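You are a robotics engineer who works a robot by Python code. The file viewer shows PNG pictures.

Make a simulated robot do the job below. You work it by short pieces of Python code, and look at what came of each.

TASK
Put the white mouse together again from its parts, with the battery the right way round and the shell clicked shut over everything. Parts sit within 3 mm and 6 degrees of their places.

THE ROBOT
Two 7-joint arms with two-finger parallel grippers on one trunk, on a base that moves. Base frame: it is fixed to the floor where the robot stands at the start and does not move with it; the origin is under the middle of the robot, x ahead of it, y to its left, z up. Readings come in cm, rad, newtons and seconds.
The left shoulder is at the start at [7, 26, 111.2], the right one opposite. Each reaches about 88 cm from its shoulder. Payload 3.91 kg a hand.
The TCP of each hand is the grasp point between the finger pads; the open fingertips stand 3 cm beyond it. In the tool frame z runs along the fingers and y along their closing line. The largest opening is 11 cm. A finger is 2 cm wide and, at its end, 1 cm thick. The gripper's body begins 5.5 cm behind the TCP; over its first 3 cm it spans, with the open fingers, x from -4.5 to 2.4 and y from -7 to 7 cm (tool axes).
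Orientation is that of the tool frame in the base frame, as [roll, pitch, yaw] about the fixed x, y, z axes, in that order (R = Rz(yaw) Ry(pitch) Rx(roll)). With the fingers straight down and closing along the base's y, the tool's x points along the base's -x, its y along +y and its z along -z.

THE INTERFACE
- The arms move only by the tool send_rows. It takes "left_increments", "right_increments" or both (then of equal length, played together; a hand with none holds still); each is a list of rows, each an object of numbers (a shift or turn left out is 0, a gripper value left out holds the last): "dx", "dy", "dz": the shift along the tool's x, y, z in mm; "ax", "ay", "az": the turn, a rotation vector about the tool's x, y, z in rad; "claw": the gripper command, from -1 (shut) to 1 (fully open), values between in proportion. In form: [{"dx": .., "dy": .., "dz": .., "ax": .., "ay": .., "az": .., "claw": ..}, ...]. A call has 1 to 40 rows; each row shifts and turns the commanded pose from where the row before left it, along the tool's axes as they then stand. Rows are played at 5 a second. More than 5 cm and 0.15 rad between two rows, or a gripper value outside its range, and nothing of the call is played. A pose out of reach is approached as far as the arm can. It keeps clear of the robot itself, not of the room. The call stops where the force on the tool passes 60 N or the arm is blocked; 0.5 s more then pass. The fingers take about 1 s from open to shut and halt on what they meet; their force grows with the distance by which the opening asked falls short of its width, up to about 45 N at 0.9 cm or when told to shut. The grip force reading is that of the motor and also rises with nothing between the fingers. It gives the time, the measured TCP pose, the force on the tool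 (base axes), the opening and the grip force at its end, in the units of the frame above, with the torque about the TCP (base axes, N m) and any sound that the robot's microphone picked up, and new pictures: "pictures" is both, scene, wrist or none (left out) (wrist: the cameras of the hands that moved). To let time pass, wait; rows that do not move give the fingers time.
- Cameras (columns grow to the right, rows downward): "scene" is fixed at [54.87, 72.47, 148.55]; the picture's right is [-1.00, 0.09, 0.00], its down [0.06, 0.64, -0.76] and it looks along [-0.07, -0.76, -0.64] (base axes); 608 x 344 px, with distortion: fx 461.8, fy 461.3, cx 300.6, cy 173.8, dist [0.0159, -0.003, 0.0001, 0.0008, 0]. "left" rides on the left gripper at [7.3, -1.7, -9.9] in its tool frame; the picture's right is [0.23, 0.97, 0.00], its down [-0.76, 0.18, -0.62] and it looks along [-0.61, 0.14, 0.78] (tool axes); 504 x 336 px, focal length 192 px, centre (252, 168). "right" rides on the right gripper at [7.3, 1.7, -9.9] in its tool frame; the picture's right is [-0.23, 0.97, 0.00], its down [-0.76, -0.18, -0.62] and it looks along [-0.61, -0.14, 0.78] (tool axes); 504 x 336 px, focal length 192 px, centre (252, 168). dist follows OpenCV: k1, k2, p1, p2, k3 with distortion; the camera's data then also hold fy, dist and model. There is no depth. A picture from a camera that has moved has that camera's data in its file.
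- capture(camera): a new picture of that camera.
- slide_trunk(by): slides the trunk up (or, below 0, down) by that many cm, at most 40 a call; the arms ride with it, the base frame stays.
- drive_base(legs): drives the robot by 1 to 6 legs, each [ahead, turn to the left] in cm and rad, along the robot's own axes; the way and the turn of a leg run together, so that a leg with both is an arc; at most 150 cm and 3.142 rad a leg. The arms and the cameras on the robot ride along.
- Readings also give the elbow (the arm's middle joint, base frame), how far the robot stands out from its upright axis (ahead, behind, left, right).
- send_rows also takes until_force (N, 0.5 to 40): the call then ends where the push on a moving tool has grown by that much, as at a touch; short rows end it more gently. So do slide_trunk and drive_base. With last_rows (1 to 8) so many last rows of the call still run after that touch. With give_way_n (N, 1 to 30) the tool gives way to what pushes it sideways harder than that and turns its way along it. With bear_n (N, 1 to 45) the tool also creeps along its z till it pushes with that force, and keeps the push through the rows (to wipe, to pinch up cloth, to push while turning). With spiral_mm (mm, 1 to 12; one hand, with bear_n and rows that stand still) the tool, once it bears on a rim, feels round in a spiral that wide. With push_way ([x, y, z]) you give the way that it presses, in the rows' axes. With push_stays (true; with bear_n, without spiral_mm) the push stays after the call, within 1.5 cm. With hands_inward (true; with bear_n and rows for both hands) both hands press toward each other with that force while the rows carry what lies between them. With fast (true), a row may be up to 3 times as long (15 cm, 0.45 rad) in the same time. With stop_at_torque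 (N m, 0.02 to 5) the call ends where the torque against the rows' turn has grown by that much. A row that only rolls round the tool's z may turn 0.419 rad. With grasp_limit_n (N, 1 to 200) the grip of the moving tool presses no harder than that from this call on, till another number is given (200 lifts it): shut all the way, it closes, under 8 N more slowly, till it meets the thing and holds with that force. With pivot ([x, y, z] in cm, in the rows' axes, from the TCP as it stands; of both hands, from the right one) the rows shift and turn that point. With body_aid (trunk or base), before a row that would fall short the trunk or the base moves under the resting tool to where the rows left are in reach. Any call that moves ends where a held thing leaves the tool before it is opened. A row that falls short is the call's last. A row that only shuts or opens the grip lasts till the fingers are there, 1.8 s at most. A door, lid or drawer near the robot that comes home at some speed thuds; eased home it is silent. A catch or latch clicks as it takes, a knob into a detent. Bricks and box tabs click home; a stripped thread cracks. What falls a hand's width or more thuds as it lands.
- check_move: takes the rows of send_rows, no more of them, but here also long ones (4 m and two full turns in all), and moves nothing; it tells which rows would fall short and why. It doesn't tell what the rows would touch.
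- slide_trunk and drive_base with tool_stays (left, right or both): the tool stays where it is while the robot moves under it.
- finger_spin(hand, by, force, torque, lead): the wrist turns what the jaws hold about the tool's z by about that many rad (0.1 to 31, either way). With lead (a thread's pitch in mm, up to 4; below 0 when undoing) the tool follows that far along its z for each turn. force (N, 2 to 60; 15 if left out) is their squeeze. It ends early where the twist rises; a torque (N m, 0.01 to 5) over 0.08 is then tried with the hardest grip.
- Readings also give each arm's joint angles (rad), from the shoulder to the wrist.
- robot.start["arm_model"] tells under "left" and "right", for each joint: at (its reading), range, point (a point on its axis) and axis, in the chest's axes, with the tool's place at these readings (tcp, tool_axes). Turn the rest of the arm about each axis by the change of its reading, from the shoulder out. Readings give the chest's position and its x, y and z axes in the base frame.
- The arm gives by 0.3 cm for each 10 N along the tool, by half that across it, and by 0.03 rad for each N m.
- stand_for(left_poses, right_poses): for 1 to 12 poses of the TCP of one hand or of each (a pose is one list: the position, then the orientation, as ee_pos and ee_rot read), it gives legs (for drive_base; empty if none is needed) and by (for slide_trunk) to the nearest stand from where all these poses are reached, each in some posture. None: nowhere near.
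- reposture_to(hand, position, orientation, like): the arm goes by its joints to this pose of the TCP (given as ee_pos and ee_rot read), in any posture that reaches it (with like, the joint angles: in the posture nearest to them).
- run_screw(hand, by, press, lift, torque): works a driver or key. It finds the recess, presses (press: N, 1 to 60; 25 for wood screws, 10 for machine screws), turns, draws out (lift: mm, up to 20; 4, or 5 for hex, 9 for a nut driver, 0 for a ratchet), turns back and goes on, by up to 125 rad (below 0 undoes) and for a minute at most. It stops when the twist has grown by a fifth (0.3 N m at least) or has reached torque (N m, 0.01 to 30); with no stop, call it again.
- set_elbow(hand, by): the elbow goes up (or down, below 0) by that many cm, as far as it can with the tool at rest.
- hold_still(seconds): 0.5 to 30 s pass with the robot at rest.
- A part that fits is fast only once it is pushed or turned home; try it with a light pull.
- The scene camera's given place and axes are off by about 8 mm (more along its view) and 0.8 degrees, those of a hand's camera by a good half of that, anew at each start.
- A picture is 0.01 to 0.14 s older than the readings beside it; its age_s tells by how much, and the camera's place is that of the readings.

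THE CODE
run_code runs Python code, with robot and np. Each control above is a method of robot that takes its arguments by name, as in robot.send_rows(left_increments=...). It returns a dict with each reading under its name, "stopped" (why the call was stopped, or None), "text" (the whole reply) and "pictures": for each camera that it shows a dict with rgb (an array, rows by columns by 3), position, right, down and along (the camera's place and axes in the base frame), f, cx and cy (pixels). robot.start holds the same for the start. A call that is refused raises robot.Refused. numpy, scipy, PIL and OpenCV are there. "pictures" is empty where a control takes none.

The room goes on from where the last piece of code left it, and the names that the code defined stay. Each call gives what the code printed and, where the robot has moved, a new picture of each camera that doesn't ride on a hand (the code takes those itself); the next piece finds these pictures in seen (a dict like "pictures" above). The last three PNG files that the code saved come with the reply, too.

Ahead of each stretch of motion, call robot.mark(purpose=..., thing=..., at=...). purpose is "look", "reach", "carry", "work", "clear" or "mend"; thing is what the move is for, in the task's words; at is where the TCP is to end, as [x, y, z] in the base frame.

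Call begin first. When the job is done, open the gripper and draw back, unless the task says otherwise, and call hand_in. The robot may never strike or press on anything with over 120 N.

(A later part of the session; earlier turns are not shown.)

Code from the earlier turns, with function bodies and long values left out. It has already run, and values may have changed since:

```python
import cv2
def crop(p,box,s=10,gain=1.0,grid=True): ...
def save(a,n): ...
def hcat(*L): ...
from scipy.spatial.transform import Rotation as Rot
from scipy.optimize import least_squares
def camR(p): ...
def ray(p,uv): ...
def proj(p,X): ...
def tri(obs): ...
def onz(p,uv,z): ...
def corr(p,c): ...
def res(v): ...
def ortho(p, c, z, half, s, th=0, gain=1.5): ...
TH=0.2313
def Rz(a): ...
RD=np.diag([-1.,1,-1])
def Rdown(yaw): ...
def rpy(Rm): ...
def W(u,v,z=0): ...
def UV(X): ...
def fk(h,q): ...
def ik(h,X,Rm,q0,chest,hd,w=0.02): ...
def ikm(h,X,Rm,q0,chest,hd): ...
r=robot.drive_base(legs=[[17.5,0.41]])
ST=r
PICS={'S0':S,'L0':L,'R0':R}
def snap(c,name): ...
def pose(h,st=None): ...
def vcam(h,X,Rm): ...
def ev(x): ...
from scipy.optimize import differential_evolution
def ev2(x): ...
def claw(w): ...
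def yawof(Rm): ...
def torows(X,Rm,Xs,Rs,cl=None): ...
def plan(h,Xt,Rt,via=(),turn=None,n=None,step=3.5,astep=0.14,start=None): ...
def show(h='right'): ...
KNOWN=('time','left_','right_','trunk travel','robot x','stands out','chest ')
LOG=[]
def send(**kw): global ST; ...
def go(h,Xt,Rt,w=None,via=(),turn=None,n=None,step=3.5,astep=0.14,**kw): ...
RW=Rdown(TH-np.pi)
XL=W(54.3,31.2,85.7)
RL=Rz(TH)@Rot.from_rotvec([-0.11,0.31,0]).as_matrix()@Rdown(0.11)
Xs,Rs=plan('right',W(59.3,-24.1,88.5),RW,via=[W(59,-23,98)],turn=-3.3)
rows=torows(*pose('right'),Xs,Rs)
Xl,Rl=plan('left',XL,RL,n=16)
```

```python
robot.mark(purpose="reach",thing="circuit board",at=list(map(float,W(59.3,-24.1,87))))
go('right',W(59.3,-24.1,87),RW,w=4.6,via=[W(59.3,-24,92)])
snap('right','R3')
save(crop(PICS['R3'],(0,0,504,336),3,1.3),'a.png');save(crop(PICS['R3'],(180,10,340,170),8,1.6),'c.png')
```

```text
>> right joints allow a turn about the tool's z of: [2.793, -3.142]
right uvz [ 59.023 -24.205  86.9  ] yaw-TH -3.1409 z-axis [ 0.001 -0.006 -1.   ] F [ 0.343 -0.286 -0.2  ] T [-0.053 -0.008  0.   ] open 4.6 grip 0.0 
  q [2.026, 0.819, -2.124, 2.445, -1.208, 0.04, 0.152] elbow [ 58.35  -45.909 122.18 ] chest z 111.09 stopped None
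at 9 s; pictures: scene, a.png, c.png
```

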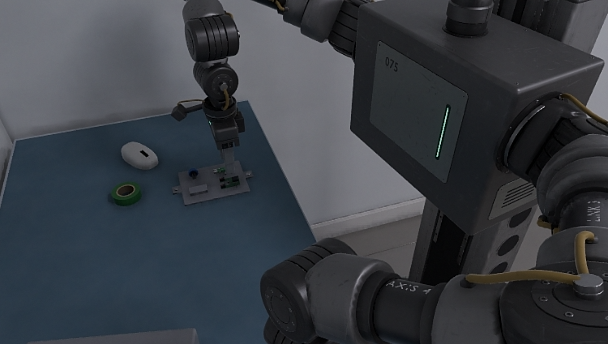

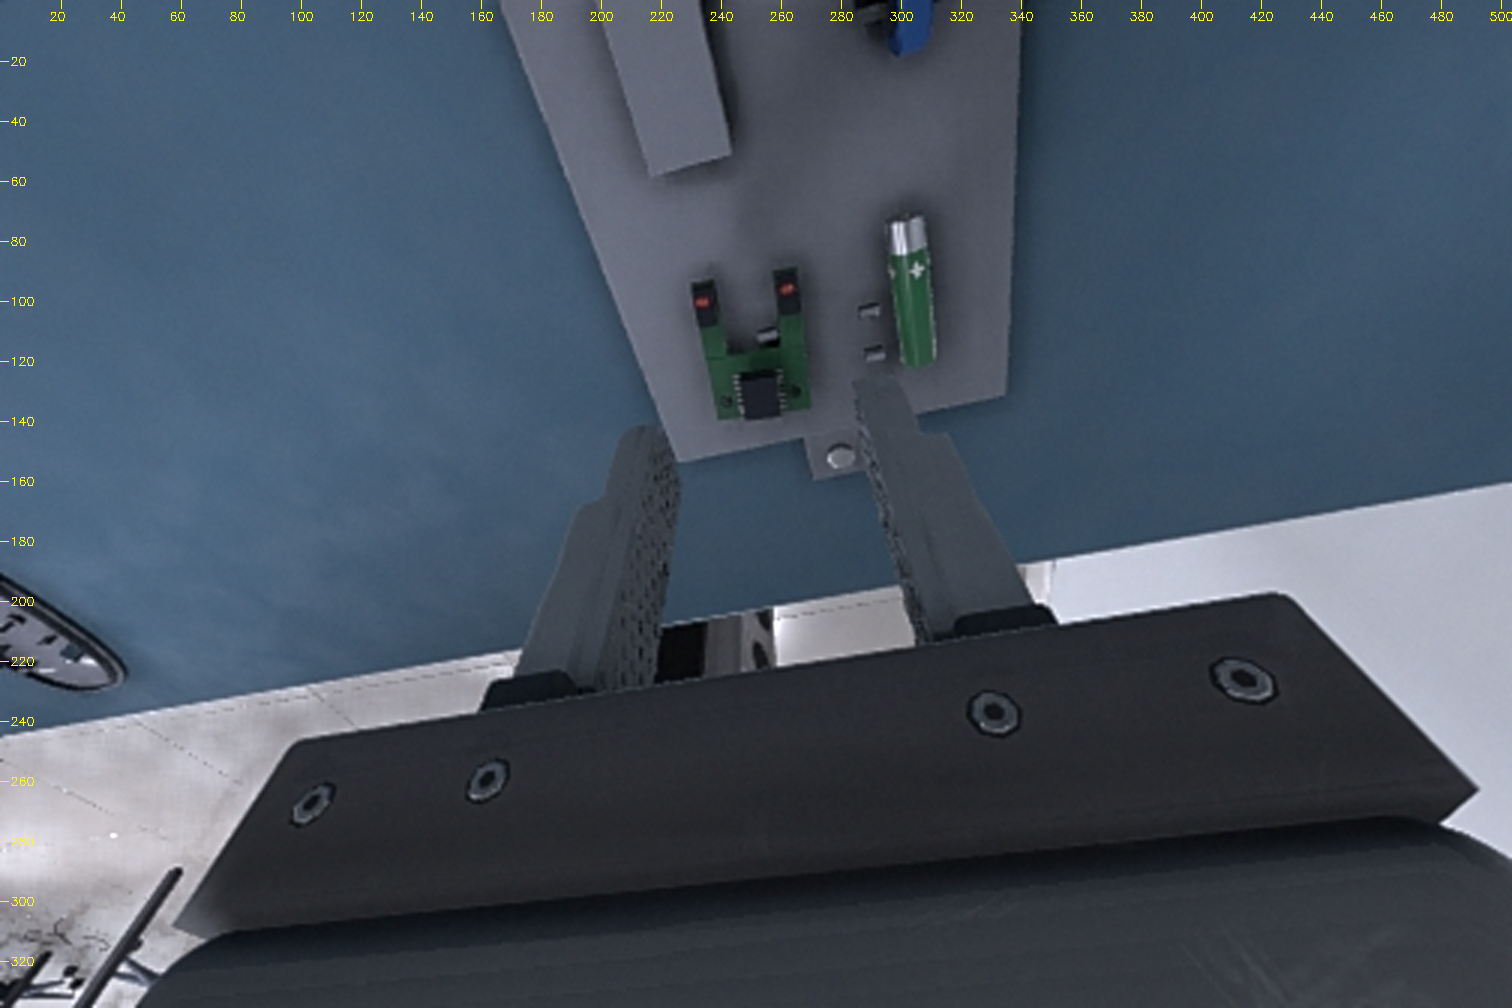

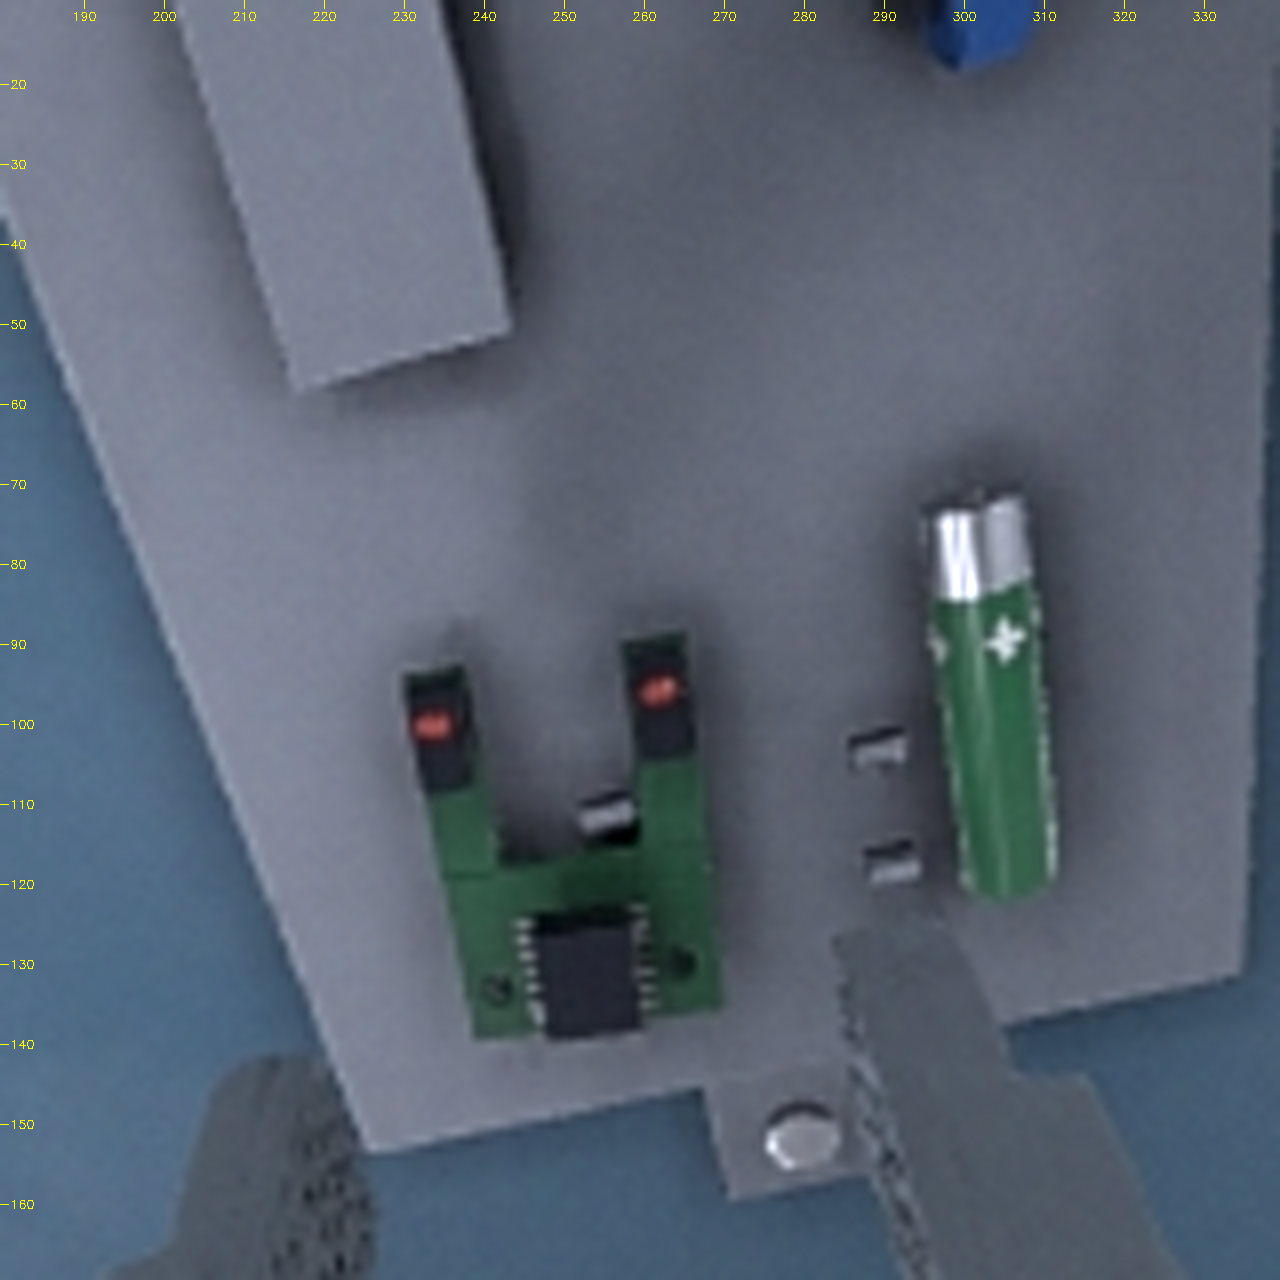

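```python
def crop(p,box,s=10,gain=1.0,pts=None,st=None,gamma=1.0,lines=None):
    x0,y0,x1,y1=[int(b) for b in box];x0=max(x0,0);y0=max(y0,0)
    a=p['rgb'][y0:y1,x0:x1].astype(np.float32)
    a=cv2.resize(a,None,fx=s,fy=s,interpolation=cv2.INTER_CUBIC)
    a=(np.clip(a*gain/255,0,1)**gamma*255).astype(np.uint8).copy()
    st=st or (5 if s>=12 else 10 if s>=5 else 20)
    for x in range((x0//st+1)*st,x1,st):
        X=int((x-x0+0.5)*s); cv2.line(a,(X,0),(X,8),(255,255,0),1); cv2.putText(a,str(x),(X-12,20),0,0.4,(255,255,0),1)
    for y in range((y0//st+1)*st,y1,st):
        Y=int((y-y0+0.5)*s); cv2.line(a,(0,Y),(8,Y),(255,255,0),1); cv2.putText(a,str(y),(10,Y+4),0,0.4,(255,255,0),1)
    if pts is not None:
        for x,y in pts: cv2.circle(a,(int(round((x-x0+.5)*s)),int(round((y-y0+.5)*s))),2,(255,0,255),-1)
    for i,l in enumerate(lines or []):
        cv2.polylines(a,[np.round((np.array(l)-[x0,y0]+.5)*s*16).astype(np.int32)],False,(255,220,0),1,cv2.LINE_AA,4)
    return a
save(hcat(crop(PICS['R3'],(222,82,282,146),15,2.0,gamma=.8),crop(PICS['R2'],(246,82,310,146),15,1.7,gamma=.8)),'a.png')
save(crop(PICS['R1'],(115,58,215,158),12,1.7,gamma=.9),'b.png')
save(np.vstack([hcat(crop(PICS['R2'],(148,140,198,190),14,1.7),crop(PICS['R1'],(324,106,384,156),14,2)),hcat(crop(PICS['R3'],(185,130,235,180),14,1.7),crop(PICS['R3'],(270,115,330,165),14,1.7))]),'c.png')
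for k in ['R2','R3','L2']:
    p=PICS[k];Rt=Rot.from_euler('xyz',p['rot']).as_matrix();print(k,Rt.T@(p['position']-p['tcp']),(Rt.T@camR(p)).T.ravel())
for st in [robot.start,r]+[l[1] for l in LOG]:
    Ch=np.array(st['chest axes']).T
    print(UV(Ch@fk('right',st['right_joint angles'])[0]+st['chest position']),UV(st['right_ee_pos']),st['chest position'])
```

```text
R2 [ 7.439  1.548 -9.759] [-0.226  0.974  0.002 -0.763 -0.176 -0.622 -0.605 -0.142  0.783]
R3 [ 7.554  1.57  -9.884] [-0.228  0.974  0.001 -0.762 -0.178 -0.623 -0.606 -0.143  0.782]
L2 [ 7.283 -1.713 -9.855] [ 0.227  0.974 -0.001 -0.763  0.177 -0.622 -0.605  0.142  0.783]
[ 31.622 -22.388 106.177] [ 31.522 -22.454 106.19 ] [0.07, 0.11, 111.1]
[ 55.482  -8.804 106.167] [ 55.315  -8.805 106.27 ] [17.32, 3.46, 111.09]
[ 58.6   -20.407  96.751] [ 58.664 -20.494  96.79 ] [17.32, 3.49, 111.1]
[ 59.241 -24.161  86.91 ] [ 59.023 -24.205  86.9  ] [17.36, 3.48, 111.09]
at 9 s; pictures: a.png, b.png, c.png
```

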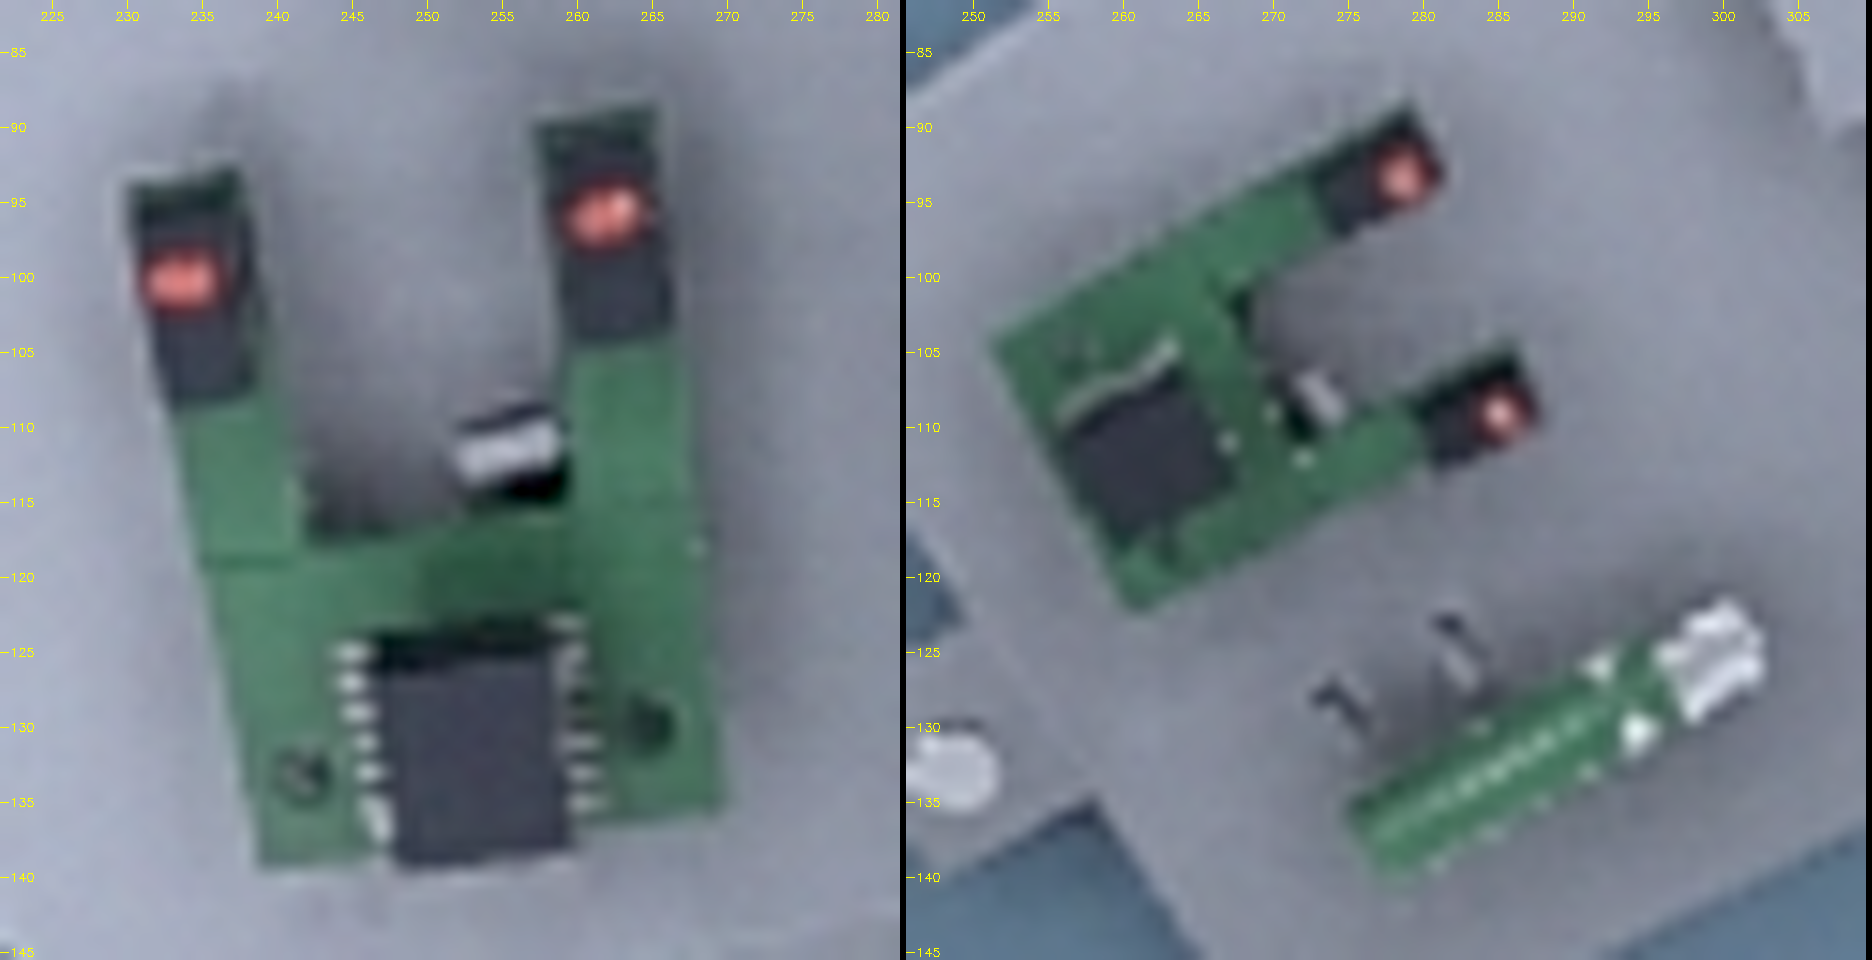

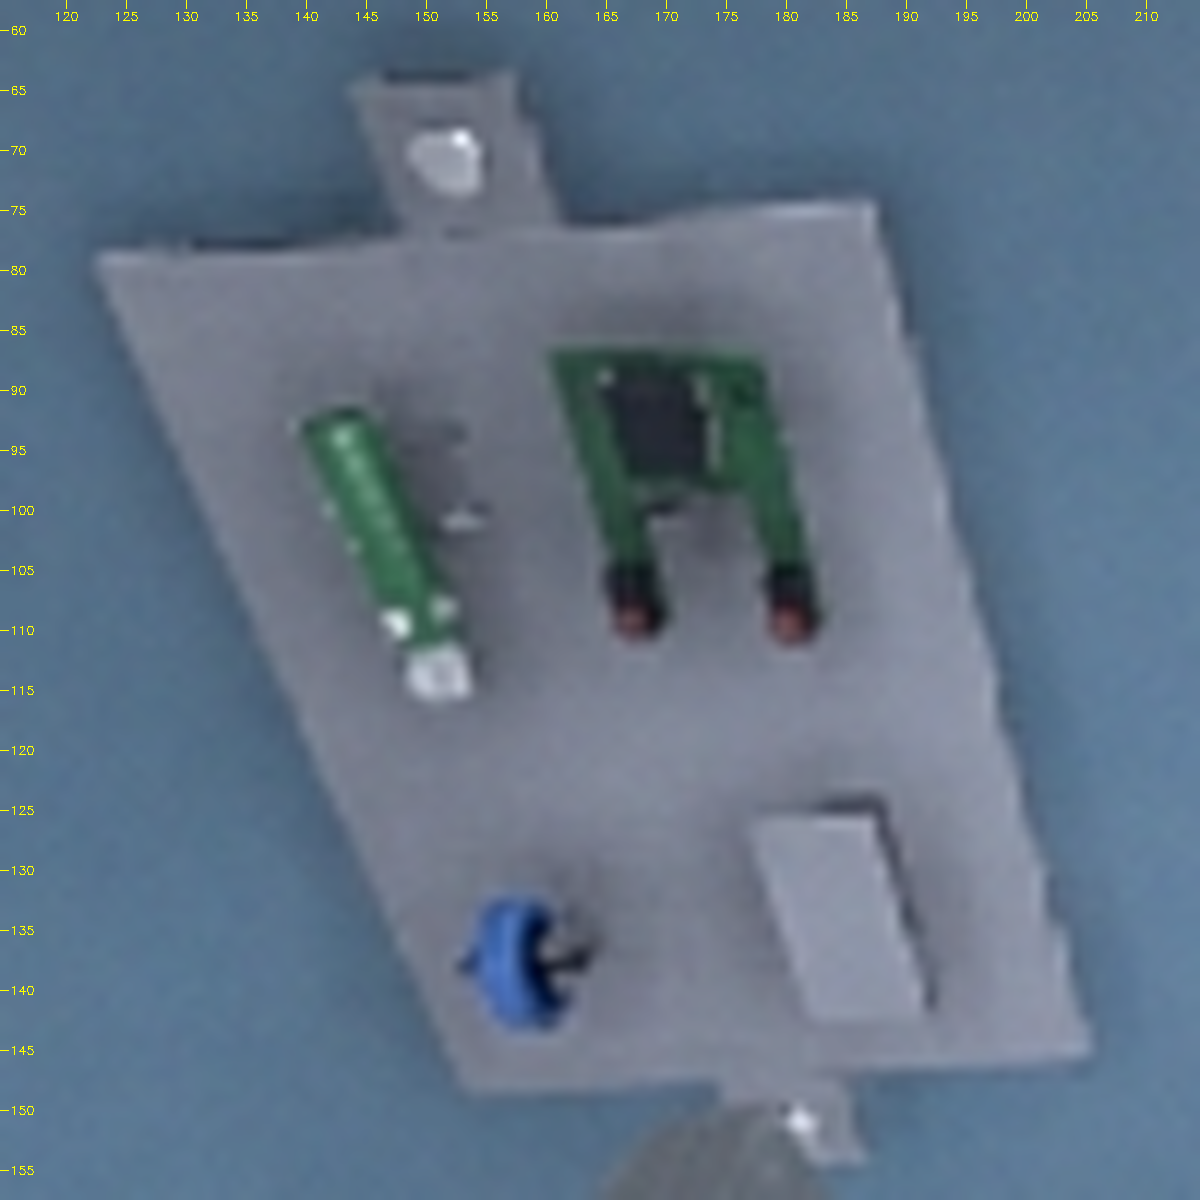

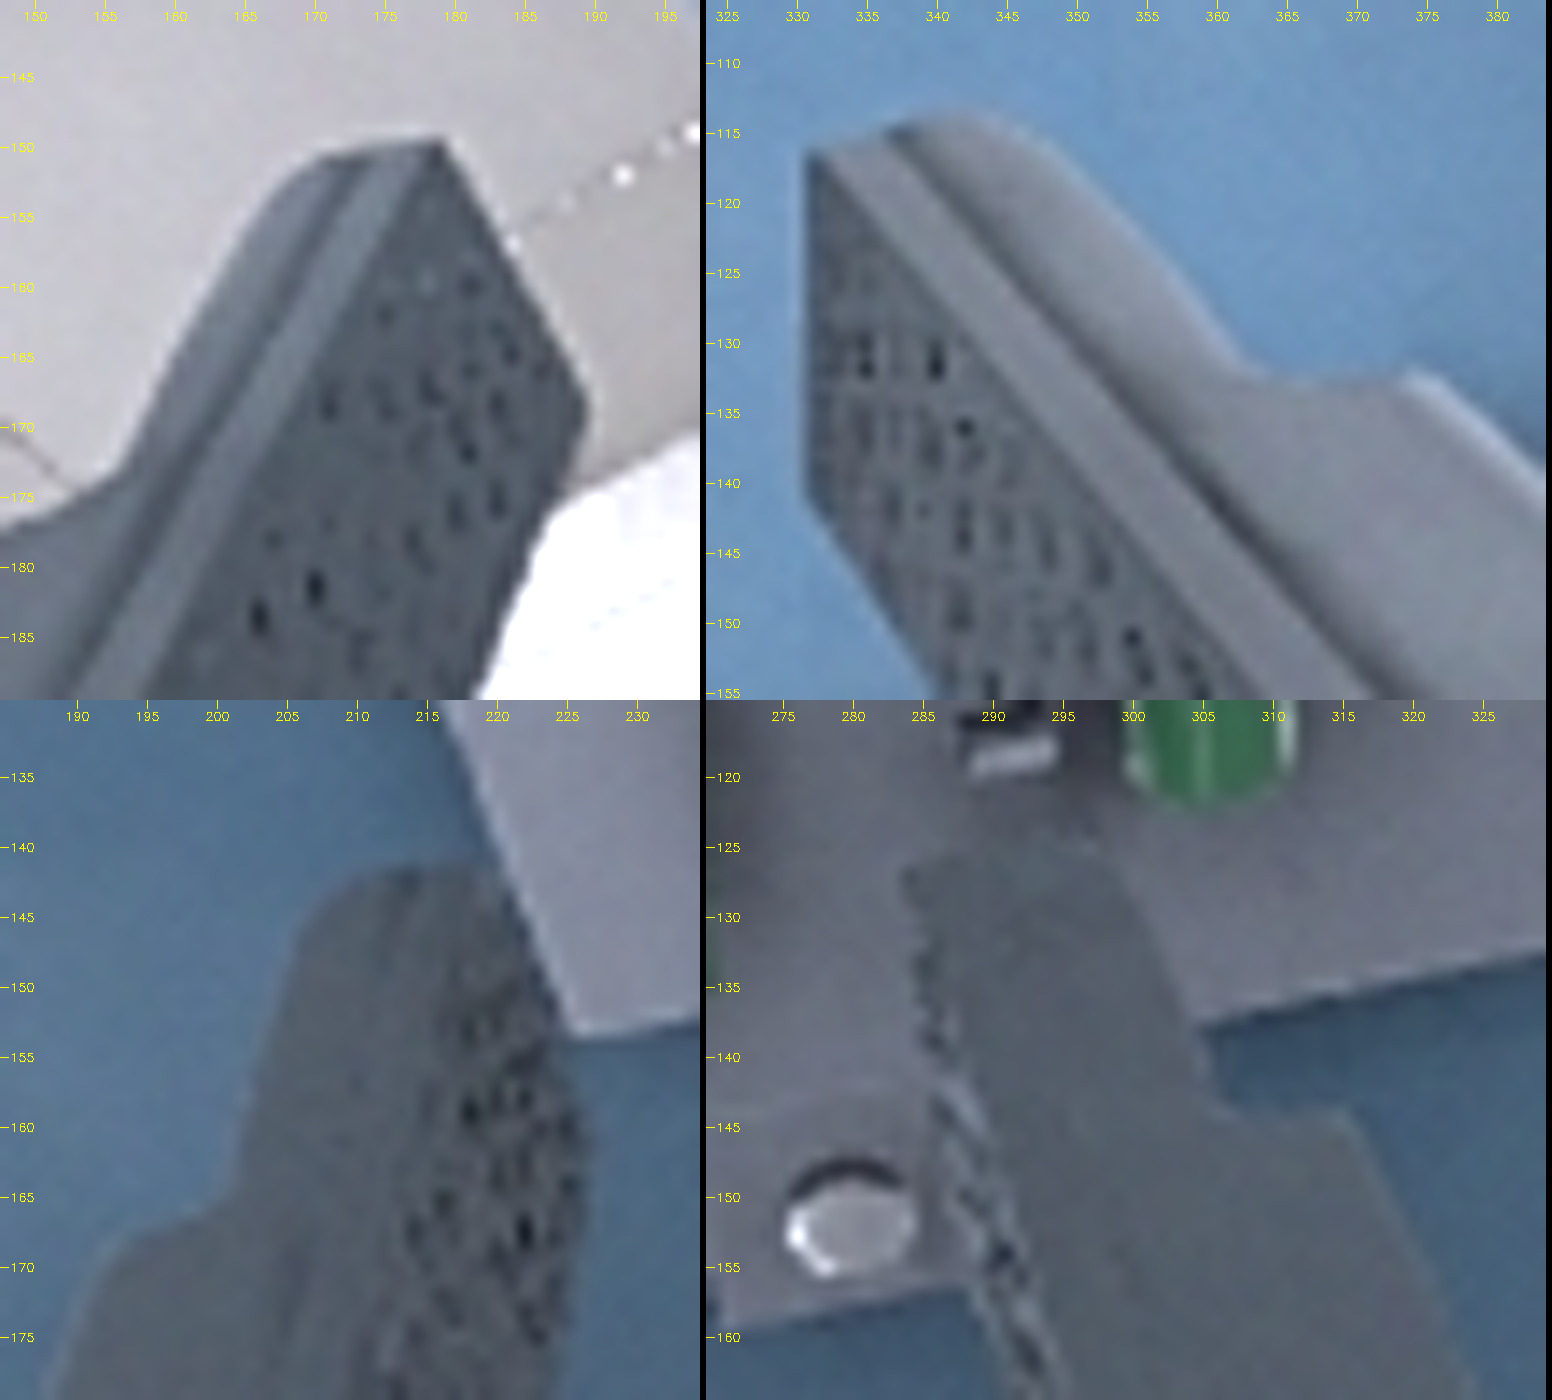

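```python
def fkw(h,st):
    Ch=np.array(st['chest axes']).T;p,Rm,_=fk(h,st[h+'_joint angles']);return Ch@p+st['chest position'],Ch@Rm
for h,pairs in (('right',[('R0',robot.start),('R1',r),('R2',LOG[0][1]),('R3',LOG[1][1])]),('left',[('L0',robot.start),('L1',r),('L2',LOG[0][1])])):
    for k,st in pairs:
        X,Rm=fkw(h,st);p=PICS[k];p['st']=st
        print(k,Rm.T@(p['position']-X),np.round(Rot.from_matrix(Rm.T@camR(p)).as_rotvec(),4).tolist())
d=[PICS[k]['position'] for k in ('R1','R2','R3')]
```

```text
R0 [ 7.271  1.777 -9.842] [-0.4779, -0.6035, 1.7235]
R1 [ 7.283  1.737 -9.797] [-0.4776, -0.6023, 1.7242]
R2 [ 7.39   1.646 -9.788] [-0.4767, -0.603, 1.7235]
R3 [ 7.336  1.567 -9.881] [-0.4788, -0.6002, 1.7223]
L0 [  7.353  -1.76  -10.02 ] [-0.5679, -0.4507, 1.2837]
L1 [ 7.478 -1.731 -9.946] [-0.566, -0.4493, 1.2856]
L2 [ 7.433 -1.7   -9.987] [-0.5664, -0.4499, 1.2874]
at 9 s; pictures: none, as the robot has not moved
```

```python
def orth(M): U,_,Vt=np.linalg.svd(M);return U@Vt
NOM={'right':(np.array([7.33,1.68,-9.86]),Rot.from_rotvec([-0.4778,-0.6022,1.7234]).as_matrix()),'left':(np.array([7.36,-1.7,-9.93]),Rot.from_rotvec([-0.5668,-0.45,1.2856]).as_matrix())}
def fuse(p):
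    h=p['cam'];Rc_=orth(camR(p))@NOM[h][1].T;Re=Rot.from_euler('xyz',p['rot']).as_matrix();Xf,Rf=fkw(h,p['st'])
    Rm=orth(0.5*Rc_+0.3*Re+0.2*Rf);Xc=p['position']-Rm@NOM[h][0]
    return 0.5*Xc+0.3*Xf+0.2*p['tcp'],Rm
def snap(c,name):
    r_=robot.capture(camera=c);p=r_['pictures'][c];p['cam']=c
    if c!='scene':
        p['tcp']=np.array(ST[c+'_ee_pos']);p['rot']=np.array(ST[c+'_ee_rot']);p['open']=ST[c+'_opening'];p['st']=ST
    PICS[name]=p;return p
OBS={
'trayA':{'R1':(122.4,78.75),'R2':(272.1,155.2),'R3':(334.9,131.0),'S0':(238.3,160),'L0':(0.5,67.5),'R0':(259.3,178.5)},
'trayB':{'R1':(187.0,74.6,2),'R2':(232.1,97.2),'R3':(225.5,153.9),'S0':(249.7,190.3),'L0':(65,67,2),'R0':(304,162.3)},
'trayC':{'R1':(205.3,145.5,2),'R2':(335.5,27.9),'S0':(184.2,204.7),'L0':(103.5,138.3,2),'R0':(319.5,199)},
'trayD':{'R1':(153.25,148.9),'R2':(359.8,111.2),'S0':(177.8,172),'L0':(52,138.5),'R0':(280.5,211.7)},
'screw1':{'R1':(151.75,71),'R2':(248.5,132.8),'R3':(279.75,152.25),'S0':(248.5,173.6,2),'L0':(28.7,61,2),'R0':(279,167.8,2)},
'screw2':{'R2':(358.1,70.5),'S0':(175.6,189.3,2),'L0':(80.5,142,2),'R0':(300.6,207,2)},
'blk1':{'R1':(177,125.7),'R2':(307.5,90.6),'R3':(243.5,50.75)},
'blk2':{'R1':(187.2,125.4),'R2':(300.8,76.1),'R3':(216.1,58.6)},
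'blk3':{'R1':(191.6,142.1),'R2':(330.5,58.2)},
'blk4':{'R1':(182.2,142.7),'R2':(336.1,73.8)},
'red1':{'R1':(167.2,109.2),'R2':(285,109),'R3':(261.9,95.8),'S0':(220,178.2),'L0':(51.7,99.5),'R0':(291.5,187)},
'red2':{'R1':(180.3,109.6),'R2':(278.6,93.4),'R3':(233.6,100.2),'S0':(221.2,184.6),'L0':(65.5,100.3),'R0':(301,184.2)},
'bRm':{'R1':(160.1,86.7),'R2':(260.8,122.5),'R3':(270,135.5)},
'bRp':{'R1':(178.25,87.3),'R2':(251,104.5),'R3':(238.7,139.5)},
'bFp':{'R2':(279.2,88.2),'R3':(229.8,93.6)},
'holep':{'R2':(257,105.2),'R3':(241.7,133.2),'R1':(176.3,91,2)},
'holem':{'R2':(262.8,117.8),'R3':(264.6,130)},
'post':{'R2':(273.1,108),'R3':(255.4,111.5)},
'post2':{'R2':(283,126.5),'R3':(289.3,103.3),'R1':(152,100.8,2)},
'post3':{'R2':(276,131,2),'R3':(291.3,118.5)},
'batplus':{'R2':(294.2,130.3),'R3':(305.1,89.25),'R1':(147.5,109.4)},
'plus':{'S0':(316,296.3),'L0':(237.7,36.7),'R0':(465.3,80.8),'L2':(38.6,28.3),'R1':(379.3,29.8)},
'minus':{'S0':(321.5,308.2),'L0':(253.2,36),'R0':(482.3,73.8),'L2':(73.3,40.2),'R1':(396.3,28.6)},
}
FING={'right':[((1,-1),11,(179.2,149.3)),((-1,-1),11,(189.8,168.3)),((1,1),11,(330.5,116)),((-1,1),11,(330.5,141.5)),((-1,-1),4.6,(227.3,160.5)),((1,1),4.6,(283.3,126.5))],
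'left':[((1,-1),10.98,(171.8,115.2)),((-1,-1),10.98,(172.5,140.5)),((1,1),10.98,(325.2,147.2)),((-1,1),10.98,(314.5,166.2))]}
def mkcam(p,X,Rm,mt):
    q=dict(p);Rc_=Rm@mt[1];q['position']=X+Rm@mt[0];q['right'],q['down'],q['along']=Rc_.T;q['X']=X;q['R']=Rm
    q['cx']=251.5;q['cy']=167.5;q['f']=191.9;return q
def BA(verbose=True,only=None):
    global CAM,PT,MT,FP
    names=[k for k in OBS if len(OBS[k])>1];pk=sorted({k for n in names for k in OBS[n] if k[0]!='S'})
    base={k:fuse(PICS[k]) for k in pk}
    X0=np.array([tri([(PICS[k],np.array(uv[:2])) for k,uv in OBS[n].items()])[0] for n in names])
    by={k:[(i,OBS[n][k]) for i,n in enumerate(names) if k in OBS[n]] for k in pk+['S0']}
    by={k:(np.array([i for i,_ in l]),np.array([o[:2] for _,o in l],float),np.array([0.4*(o[2] if len(o)>2 else 1) for _,o in l])) for k,l in by.items()}
    def un(v):
        mt={h:(NOM[h][0]+v[6*i:6*i+3],NOM[h][1]@Rot.from_rotvec(v[6*i+3:6*i+6]).as_matrix()) for i,h in enumerate(('left','right'))}
        cams={'S0':corr(PICS['S0'],v[12:18])};d=v[21:21+6*len(pk)].reshape(-1,6)
        for k,e in zip(pk,d): cams[k]=mkcam(PICS[k],base[k][0]+e[:3],Rot.from_rotvec(e[3:]).as_matrix()@base[k][1],mt[PICS[k]['cam']])
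        return mt,cams,d,v[21+6*len(pk):].reshape(-1,3),v[18:21]+[1,0,3]
    def f(v,det=False):
        mt,cams,d,X,fp=un(v);r_=[];D={}
        for k,(i,uv,sg) in by.items():
            e=proj(cams[k],X[i])-uv;r_.append((e/sg[:,None]).ravel());D[k]=(i,e)
        for h in FING:
            c=mkcam({},np.zeros(3),np.eye(3),mt[h])
            e=proj(c,np.array([[s_[0]*fp[0],s_[1]*(o/2+fp[1]),fp[2]] for s_,o,_ in FING[h]]))-np.array([u for *_,u in FING[h]]);r_.append(e.ravel()/0.35);D[h]=e
        r_+=[v[0:3]/.3,v[3:6]/.006,v[6:9]/.3,v[9:12]/.006,v[12:15]/.6,v[15:18]/.01,v[18:21]/.04,(d[:,:3]/.05).ravel(),(d[:,3:]/.0015).ravel()]
        return D if det else np.concatenate(r_)
    s_=least_squares(f,np.r_[np.zeros(21+6*len(pk)),X0.ravel()],loss='soft_l1',f_scale=2,x_scale='jac')
    MT,CAM,d,X,FP=un(s_.x);PT=dict(zip(names,X));D=f(s_.x,True)
    sd=np.sqrt(np.diag(np.linalg.inv(s_.jac.T@s_.jac)))
    if verbose:
        print('rms',np.sqrt(np.mean(s_.fun**2)),'\n',s_.x[:18].reshape(3,6),'sd right',sd[6:12],'finger',FP)
        for k,e in zip(pk,d):print(k,e,'tcp',UV(CAM[k]['X']))
        print(D['right'].ravel(),D['left'].ravel())
        for j,n in enumerate(names):
            if only is None or n in only: print(n,UV(X[j]),sd[21+6*len(pk)+3*j:][:3],{k:np.round(D[k][1][list(D[k][0]).index(j)],1).tolist() for k in OBS[n]})
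BA()
save(hcat(crop(PICS['L2'],(8,0,98,140),10,1.7),crop(PICS['R1'],(352,8,410,92),16,1.9)),'a.png')
```

```text
rms 0.565545148973504 
 [[-0.248  0.075  0.683  0.011  0.004  0.008]
 [ 0.061 -0.148  0.583  0.003  0.001  0.007]
 [ 0.413  0.106 -0.552  0.008  0.001  0.002]] sd right [0.056 0.032 0.068 0.002 0.002 0.002] finger [0.965 0.055 2.985]
L0 [-0.017 -0.004 -0.009  0.     0.001 -0.   ] tcp [ 55.823  13.882 108.611]
L2 [ 0.004 -0.004  0.004 -0.    -0.     0.   ] tcp [54.361 31.245 85.672]
R0 [-0.002  0.003 -0.001  0.     0.     0.   ] tcp [ 31.641 -22.354 106.169]
R1 [-0.002  0.006  0.003  0.     0.    -0.   ] tcp [ 55.466  -8.768 106.159]
R2 [ 0.025 -0.012 -0.014 -0.    -0.    -0.   ] tcp [ 58.624 -20.407  96.71 ]
R3 [-0.006  0.007  0.016  0.    -0.    -0.   ] tcp [ 59.197 -24.119  86.932]
[-0.173 -0.29   0.112  0.126  0.117  0.298 -0.341 -0.947  0.074  0.48   0.056 -0.003] [ 0.101  0.209  0.014 -0.271  0.02  -0.361 -0.135  0.568]
trayA [ 55.405 -32.038  78.277] [0.052 0.062 0.117] {'R1': [-0.2, 0.2], 'R2': [0.0, -0.0], 'R3': [-0.1, 0.1], 'S0': [-0.2, 0.1], 'L0': [0.1, -0.4], 'R0': [-0.0, 0.1]}
trayB [ 55.419 -20.13   78.358] [0.052 0.045 0.11 ] {'R1': [0.4, -0.0], 'R2': [0.2, -0.2], 'R3': [0.0, 0.2], 'S0': [-0.1, -0.2], 'L0': [0.1, -0.2], 'R0': [-0.1, -0.2]}
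trayC [ 70.268 -20.097  78.32 ] [0.072 0.061 0.155] {'R1': [0.0, 0.2], 'R2': [0.0, 0.0], 'S0': [0.1, -0.0], 'L0': [0.4, -0.3], 'R0': [-0.0, 0.1]}
trayD [ 70.219 -31.951  78.457] [0.091 0.097 0.166] {'R1': [0.2, -0.1], 'R2': [-0.1, 0.3], 'S0': [-0.3, -0.0], 'L0': [0.0, 0.0], 'R0': [0.1, -0.1]}
screw1 [ 54.36  -26.064  78.54 ] [0.056 0.054 0.123] {'R1': [0.2, -0.4], 'R2': [0.1, 0.1], 'R3': [-0.1, -0.2], 'S0': [-0.6, -0.7], 'L0': [-1.0, -0.3], 'R0': [0.4, 0.4]}
screw2 [ 71.453 -26.235  78.141] [0.119 0.111 0.247] {'R2': [-0.1, -0.1], 'S0': [-0.1, -0.3], 'L0': [0.2, 0.3], 'R0': [-0.7, 0.5]}
blk1 [ 64.68  -24.69   79.114] [0.048 0.048 0.149] {'R1': [-0.3, 0.1], 'R2': [-0.4, 0.1], 'R3': [-0.1, -0.2]}
blk2 [ 64.673 -22.493  79.224] [0.047 0.045 0.134] {'R1': [-0.1, -0.0], 'R2': [-0.1, 0.1], 'R3': [-0.1, -0.0]}
blk3 [ 68.551 -22.515  79.347] [0.135 0.104 0.353] {'R1': [0.1, -0.0], 'R2': [0.0, 0.1]}
blk4 [ 68.624 -24.654  79.239] [0.143 0.126 0.356] {'R1': [0.0, -0.0], 'R2': [0.0, 0.0]}
red1 [ 61.053 -25.389  79.283] [0.047 0.047 0.113] {'R1': [-0.0, 0.0], 'R2': [0.4, 0.3], 'R3': [-0.0, 0.1], 'S0': [0.4, -0.1], 'L0': [0.4, 0.1], 'R0': [0.1, -0.1]}
red2 [ 61.271 -22.894  79.285] [0.046 0.044 0.109] {'R1': [-0.1, -0.1], 'R2': [0.1, -0.0], 'R3': [-0.0, 0.0], 'S0': [0.3, 0.3], 'L0': [-0.2, 0.3], 'R0': [0.1, 0.0]}
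bRm [ 56.959 -25.383  79.058] [0.055 0.052 0.129] {'R1': [-0.1, 0.0], 'R2': [-0.2, 0.3], 'R3': [-0.2, -0.2]}
bRp [ 57.248 -22.207  79.072] [0.053 0.047 0.125] {'R1': [-0.4, -0.1], 'R2': [0.0, -0.3], 'R3': [-0.1, 0.0]}
bFp [ 61.632 -22.594  78.383] [0.055 0.048 0.164] {'R2': [0.1, -0.2], 'R3': [0.1, 0.1]}
holep [ 57.913 -22.723  79.17 ] [0.062 0.048 0.143] {'R2': [-0.1, -0.2], 'R3': [0.1, 0.0], 'R1': [-0.3, 0.4]}
holem [ 57.576 -24.969  78.86 ] [0.073 0.057 0.17 ] {'R2': [-0.1, 0.2], 'R3': [-0.1, -0.1]}
post [ 59.598 -24.496  78.737] [0.063 0.052 0.168] {'R2': [-0.0, 0.0], 'R3': [-0.0, -0.0]}
post2 [ 59.591 -27.744  78.767] [0.061 0.073 0.177] {'R2': [0.1, -1.0], 'R3': [0.6, 0.3], 'R1': [1.4, 0.7]}
post3 [ 58.369 -27.654  79.321] [0.12  0.086 0.28 ] {'R2': [0.1, -0.4], 'R3': [0.0, 0.0]}
batplus [ 60.771 -29.058  79.421] [0.051 0.064 0.144] {'R2': [0.2, 0.0], 'R3': [0.0, 0.1], 'R1': [0.2, -0.1]}
plus [50.989 11.85  78.27 ] [0.052 0.054 0.099] {'S0': [0.1, 0.0], 'L0': [-0.0, -0.2], 'R0': [-0.1, 0.2], 'L2': [0.0, -0.1], 'R1': [0.2, 0.3]}
minus [50.95  14.478 78.197] [0.052 0.053 0.101] {'S0': [-0.1, 0.2], 'L0': [-0.1, 0.1], 'R0': [0.1, -0.2], 'L2': [-0.1, 0.1], 'R1': [-0.0, -0.1]}
at 9 s; pictures: a.png
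```

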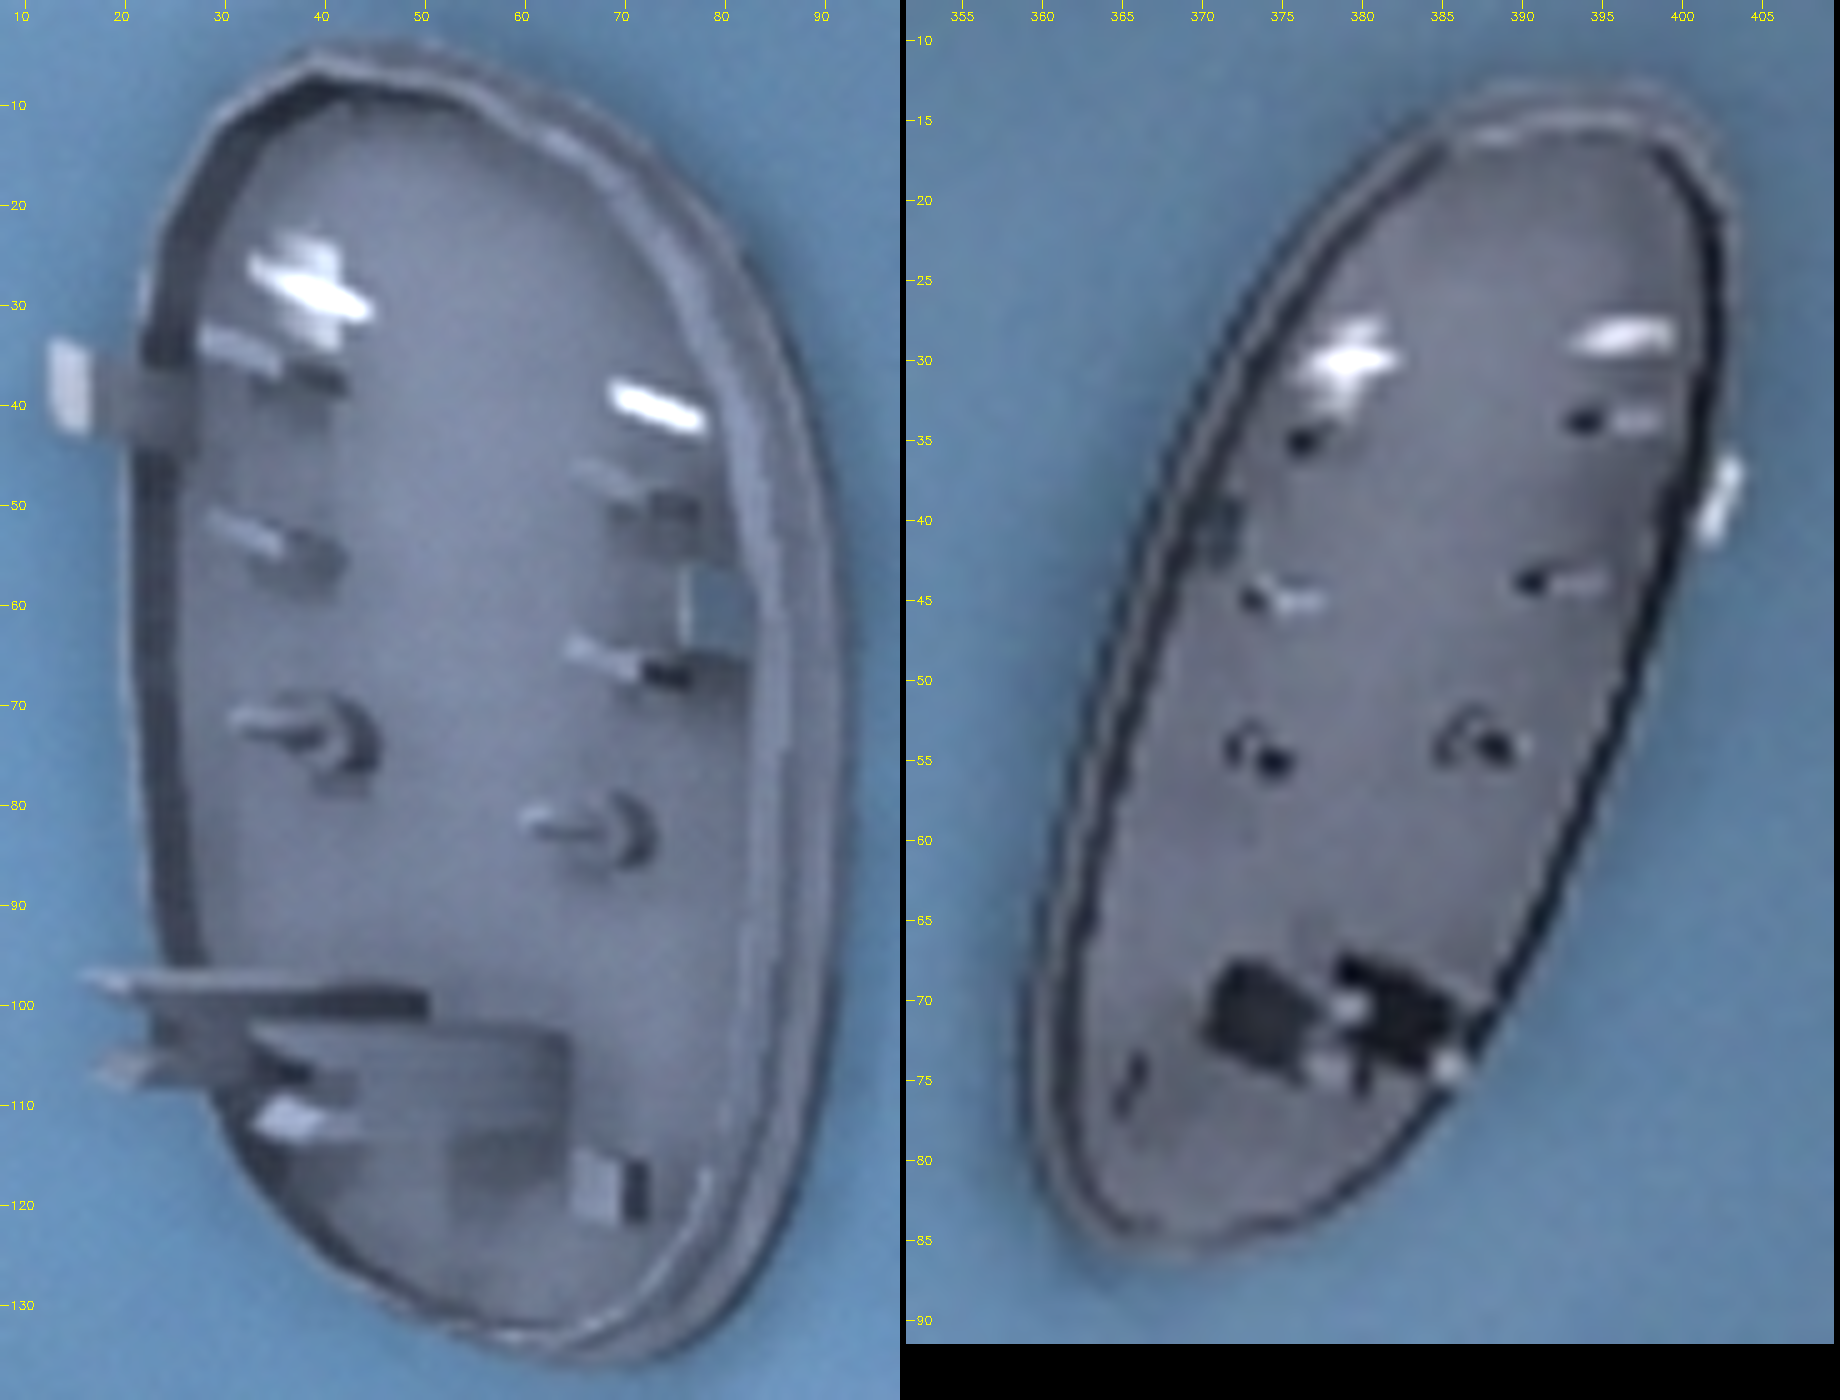

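```python
OBS.update({
'pinm':{'L2':(31.1,71),'R1':(375.5,55.5,2)},'bossm':{'L2':(39.7,73.3),'R1':(373.3,54.1),'L0':(239,60,2)},
'pinp':{'L2':(60.3,81.1),'R1':(390,54.4,2)},'bossp':{'L2':(67.7,82.7),'R1':(386.75,53.4),'L0':(252,59.5,2)},
'forkmf':{'L2':(19,106.7),'R1':(377.7,74.4),'L0':(242.5,78)},'forkpf':{'L2':(36.5,111.5),'R1':(385.3,74.25),'L0':(249.4,78),'R0':(482.2,109.7)},
'forkmr':{'L2':(18.5,97.8),'R1':(379.25,70.2),'L0':(242.5,72.5)},
'cplus':{'L2':(14.5,38.2),'L0':(232,46),'S0':(307.2,290.6),'R1':(371,41,2)},
'cminus':{'L2':(76,59.3,2),'L0':(259,45.6),'R1':(402.4,38.8),'R0':(492.2,79),'S0':(315.2,311.9)},
'ribmf':{'L2':(32.2,52.8),'R1':(376,45),'L0':(237.5,50.1)},'ribpr':{'L2':(68.5,47.7),'R1':(397.2,33.8)},'ribpf':{'L2':(67.7,65.3),'R1':(393.6,43.8)},
})
BA(only=list(OBS)[-14:])
# rigid board model
BO={ # name:(param names), obs
'rear+':(('a','w','0'),1,{'R3':(238.7,139.5),'R2':(251.1,104.7),'R1':(178.1,87.5)}),
'rear-':(('a','w','0'),-1,{'R3':(270,135.5),'R2':(260.8,122.5),'R1':(160.1,86.9),'L0':(39,77.2)}),
'front+b':(('b','w','t'),1,{'R3':(229.9,93.6),'R2':(279.2,88.2)}),
'front-b':(('b','w','t'),-1,{'R3':(265.2,88.4)}),
'fin+b':(('b','ny','t'),1,{'R3':(237.5,92.4)}),
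'fin-b':(('b','ny','t'),-1,{'R3':(257,89.6),'R2':(286.1,104.3)}),
'hole+':(('0','h','0'),1,{'R3':(241.7,133.2),'R2':(257,105.2)}),
'hole-':(('0','h','0'),-1,{'R3':(264.6,130),'R2':(262.8,117.8)}),
'red+':(('rx','ry','rz'),1,OBS['red2']),'red-':(('rx','ry','rz'),-1,OBS['red1']),
'chipr+':(('c0','cy','cz'),1,{'R3':(247.8,139.8),'R2':(255.7,111.1)}),
'chipr-':(('c0','cy','cz'),-1,{'R3':(259.9,138.2),'R2':(260.1,117.6)}),
'chipf+':(('c1','cy','cz'),1,{'R3':(246.3,126.6),'R2':(263.8,106.6)}),
'chipf-':(('c1','cy','cz'),-1,{'R3':(258.6,124.8),'R2':(267.8,113.5)}),
'notch+':(('nx','ny','0'),1,{'R3':(241.9,118.1),'R2':(266.7,101.2)}),
}
par=dict(a=-.6,w=1.6,b=3.8,t=-.15,ny=.85,h=1.15,rx=3.3,ry=1.25,rz=.7,c0=-.5,c1=.8,cy=.6,cz=.4,nx=1.4)
def bf(v,det=False):
    d=dict(zip(par,v[6:]));d['0']=0;Rb=Rz(TH)@Rot.from_euler('xyz',v[3:6]).as_matrix();r_=[]
    for n,(k,sg,ob) in BO.items():
        X=W(*v[:3])+Rb@np.array([d[k[0]],sg*d[k[1]],d[k[2]]])
        for c,uv in ob.items():
            e=proj(CAM[c],X)[0]-uv[:2];r_+=list(e/0.35)
            if det:print(n,c,e)
    return np.r_[r_,(d['t']+.15)/.03]
sb=least_squares(bf,np.r_[57.7,-23.85,79,0,.12,-.09,list(par.values())],loss='soft_l1')
print(sb.x[:6],np.sqrt(np.diag(np.linalg.inv(sb.jac.T@sb.jac)))[:6],dict(zip(par,np.round(sb.x[6:],2))),np.sqrt(np.mean(sb.fun**2)))
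print(UV(onz(CAM['S0'],(236,187),78.35)))
```

```text
rms 0.5929325891918283 
 [[-0.245  0.062  0.688  0.01   0.004  0.009]
 [ 0.064 -0.153  0.573  0.003  0.002  0.008]
 [ 0.584  0.183 -0.655  0.009 -0.     0.001]] sd right [0.055 0.031 0.067 0.002 0.002 0.001] finger [0.965 0.057 2.987]
L0 [-0.013 -0.009  0.003 -0.     0.001 -0.   ] tcp [ 55.826  13.876 108.622]
L2 [-0.001 -0.017 -0.016  0.     0.    -0.   ] tcp [54.353 31.233 85.652]
R0 [-0.004  0.003 -0.003 -0.     0.     0.   ] tcp [ 31.639 -22.354 106.168]
R1 [ 0.002  0.011  0.022  0.001  0.    -0.   ] tcp [ 55.471  -8.764 106.178]
R2 [ 0.023 -0.006 -0.017 -0.    -0.    -0.   ] tcp [ 58.623 -20.401  96.708]
R3 [-0.002  0.014  0.01   0.    -0.    -0.   ] tcp [ 59.202 -24.113  86.926]
[-0.136 -0.268  0.14   0.135  0.084  0.284 -0.366 -0.981  0.081  0.479  0.072 -0.012] [ 0.081  0.256  0.003 -0.225  0.061 -0.407 -0.09   0.515]
plus [50.976 11.881 78.266] [0.051 0.051 0.099] {'S0': [-0.1, -0.1], 'L0': [0.1, -0.4], 'R0': [-0.1, 0.0], 'L2': [-0.0, 0.1], 'R1': [0.1, 0.1]}
minus [50.938 14.508 78.199] [0.052 0.05  0.101] {'S0': [-0.3, -0.0], 'L0': [-0.0, -0.1], 'R0': [0.1, -0.3], 'L2': [-0.1, 0.2], 'R1': [-0.1, -0.3]}
pinm [54.35  12.    79.035] [0.066 0.089 0.127] {'L2': [-0.0, 0.1], 'R1': [-0.0, -0.4]}
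bossm [54.417 12.007 78.351] [0.06  0.058 0.107] {'L2': [0.1, -0.2], 'R1': [-0.0, 0.7], 'L0': [0.4, -0.7]}
pinp [54.357 14.338 79.081] [0.065 0.082 0.13 ] {'L2': [-0.0, 0.0], 'R1': [-0.0, -0.3]}
bossp [54.423 14.273 78.306] [0.059 0.056 0.109] {'L2': [0.1, -0.2], 'R1': [0.0, 0.5], 'L0': [-0.1, -0.3]}
forkmf [57.088 12.536 80.529] [0.058 0.052 0.103] {'L2': [0.1, -0.2], 'R1': [0.1, 0.4], 'L0': [-0.0, 0.1]}
forkpf [57.076 13.797 80.481] [0.055 0.047 0.1  ] {'L2': [-0.0, 0.1], 'R1': [-0.0, -0.1], 'L0': [0.0, -0.1], 'R0': [-0.0, -0.1]}
forkmr [56.368 12.546 80.541] [0.058 0.052 0.102] {'L2': [0.1, -0.3], 'R1': [0.1, -0.0], 'L0': [-0.1, 1.3]}
cplus [52.287 10.787 78.995] [0.055 0.074 0.116] {'L2': [-0.0, 0.0], 'L0': [-0.4, -0.1], 'S0': [-0.1, 0.3], 'R1': [1.0, -0.2]}
cminus [52.286 15.488 79.076] [0.056 0.052 0.104] {'L2': [-0.3, 0.6], 'L0': [-0.0, 0.1], 'R1': [-0.0, -0.2], 'R0': [-0.1, 0.3], 'S0': [0.8, 0.1]}
ribmf [52.947 11.779 78.697] [0.054 0.055 0.104] {'L2': [-0.0, 0.0], 'R1': [-0.1, -0.0], 'L0': [0.1, 0.0]}
ribpr [51.599 14.611 78.735] [0.054 0.058 0.107] {'L2': [-0.0, 0.1], 'R1': [-0.0, -0.2]}
ribpf [52.956 14.585 78.728] [0.055 0.058 0.107] {'L2': [-0.0, 0.0], 'R1': [-0.0, -0.0]}
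[ 57.753 -23.841  79.014  -0.003   0.114  -0.09 ] [0.031 0.012 0.038 0.015 0.024 0.004] {'a': np.float64(-0.63), 'w': np.float64(1.59), 'b': np.float64(3.82), 't': np.float64(-0.15), 'ny': np.float64(0.89), 'h': np.float64(1.12), 'rx': np.float64(3.38), 'ry': np.float64(1.25), 'rz': np.float64(0.64), 'c0': np.float64(-0.49), 'c1': np.float64(0.84), 'cy': np.float64(0.6), 'cz': np.float64(0.64), 'nx': np.float64(1.5)} 0.7295846574762279
[ 58.141 -22.157  78.35 ]
at 9 s; pictures: none, as the robot has not moved
```

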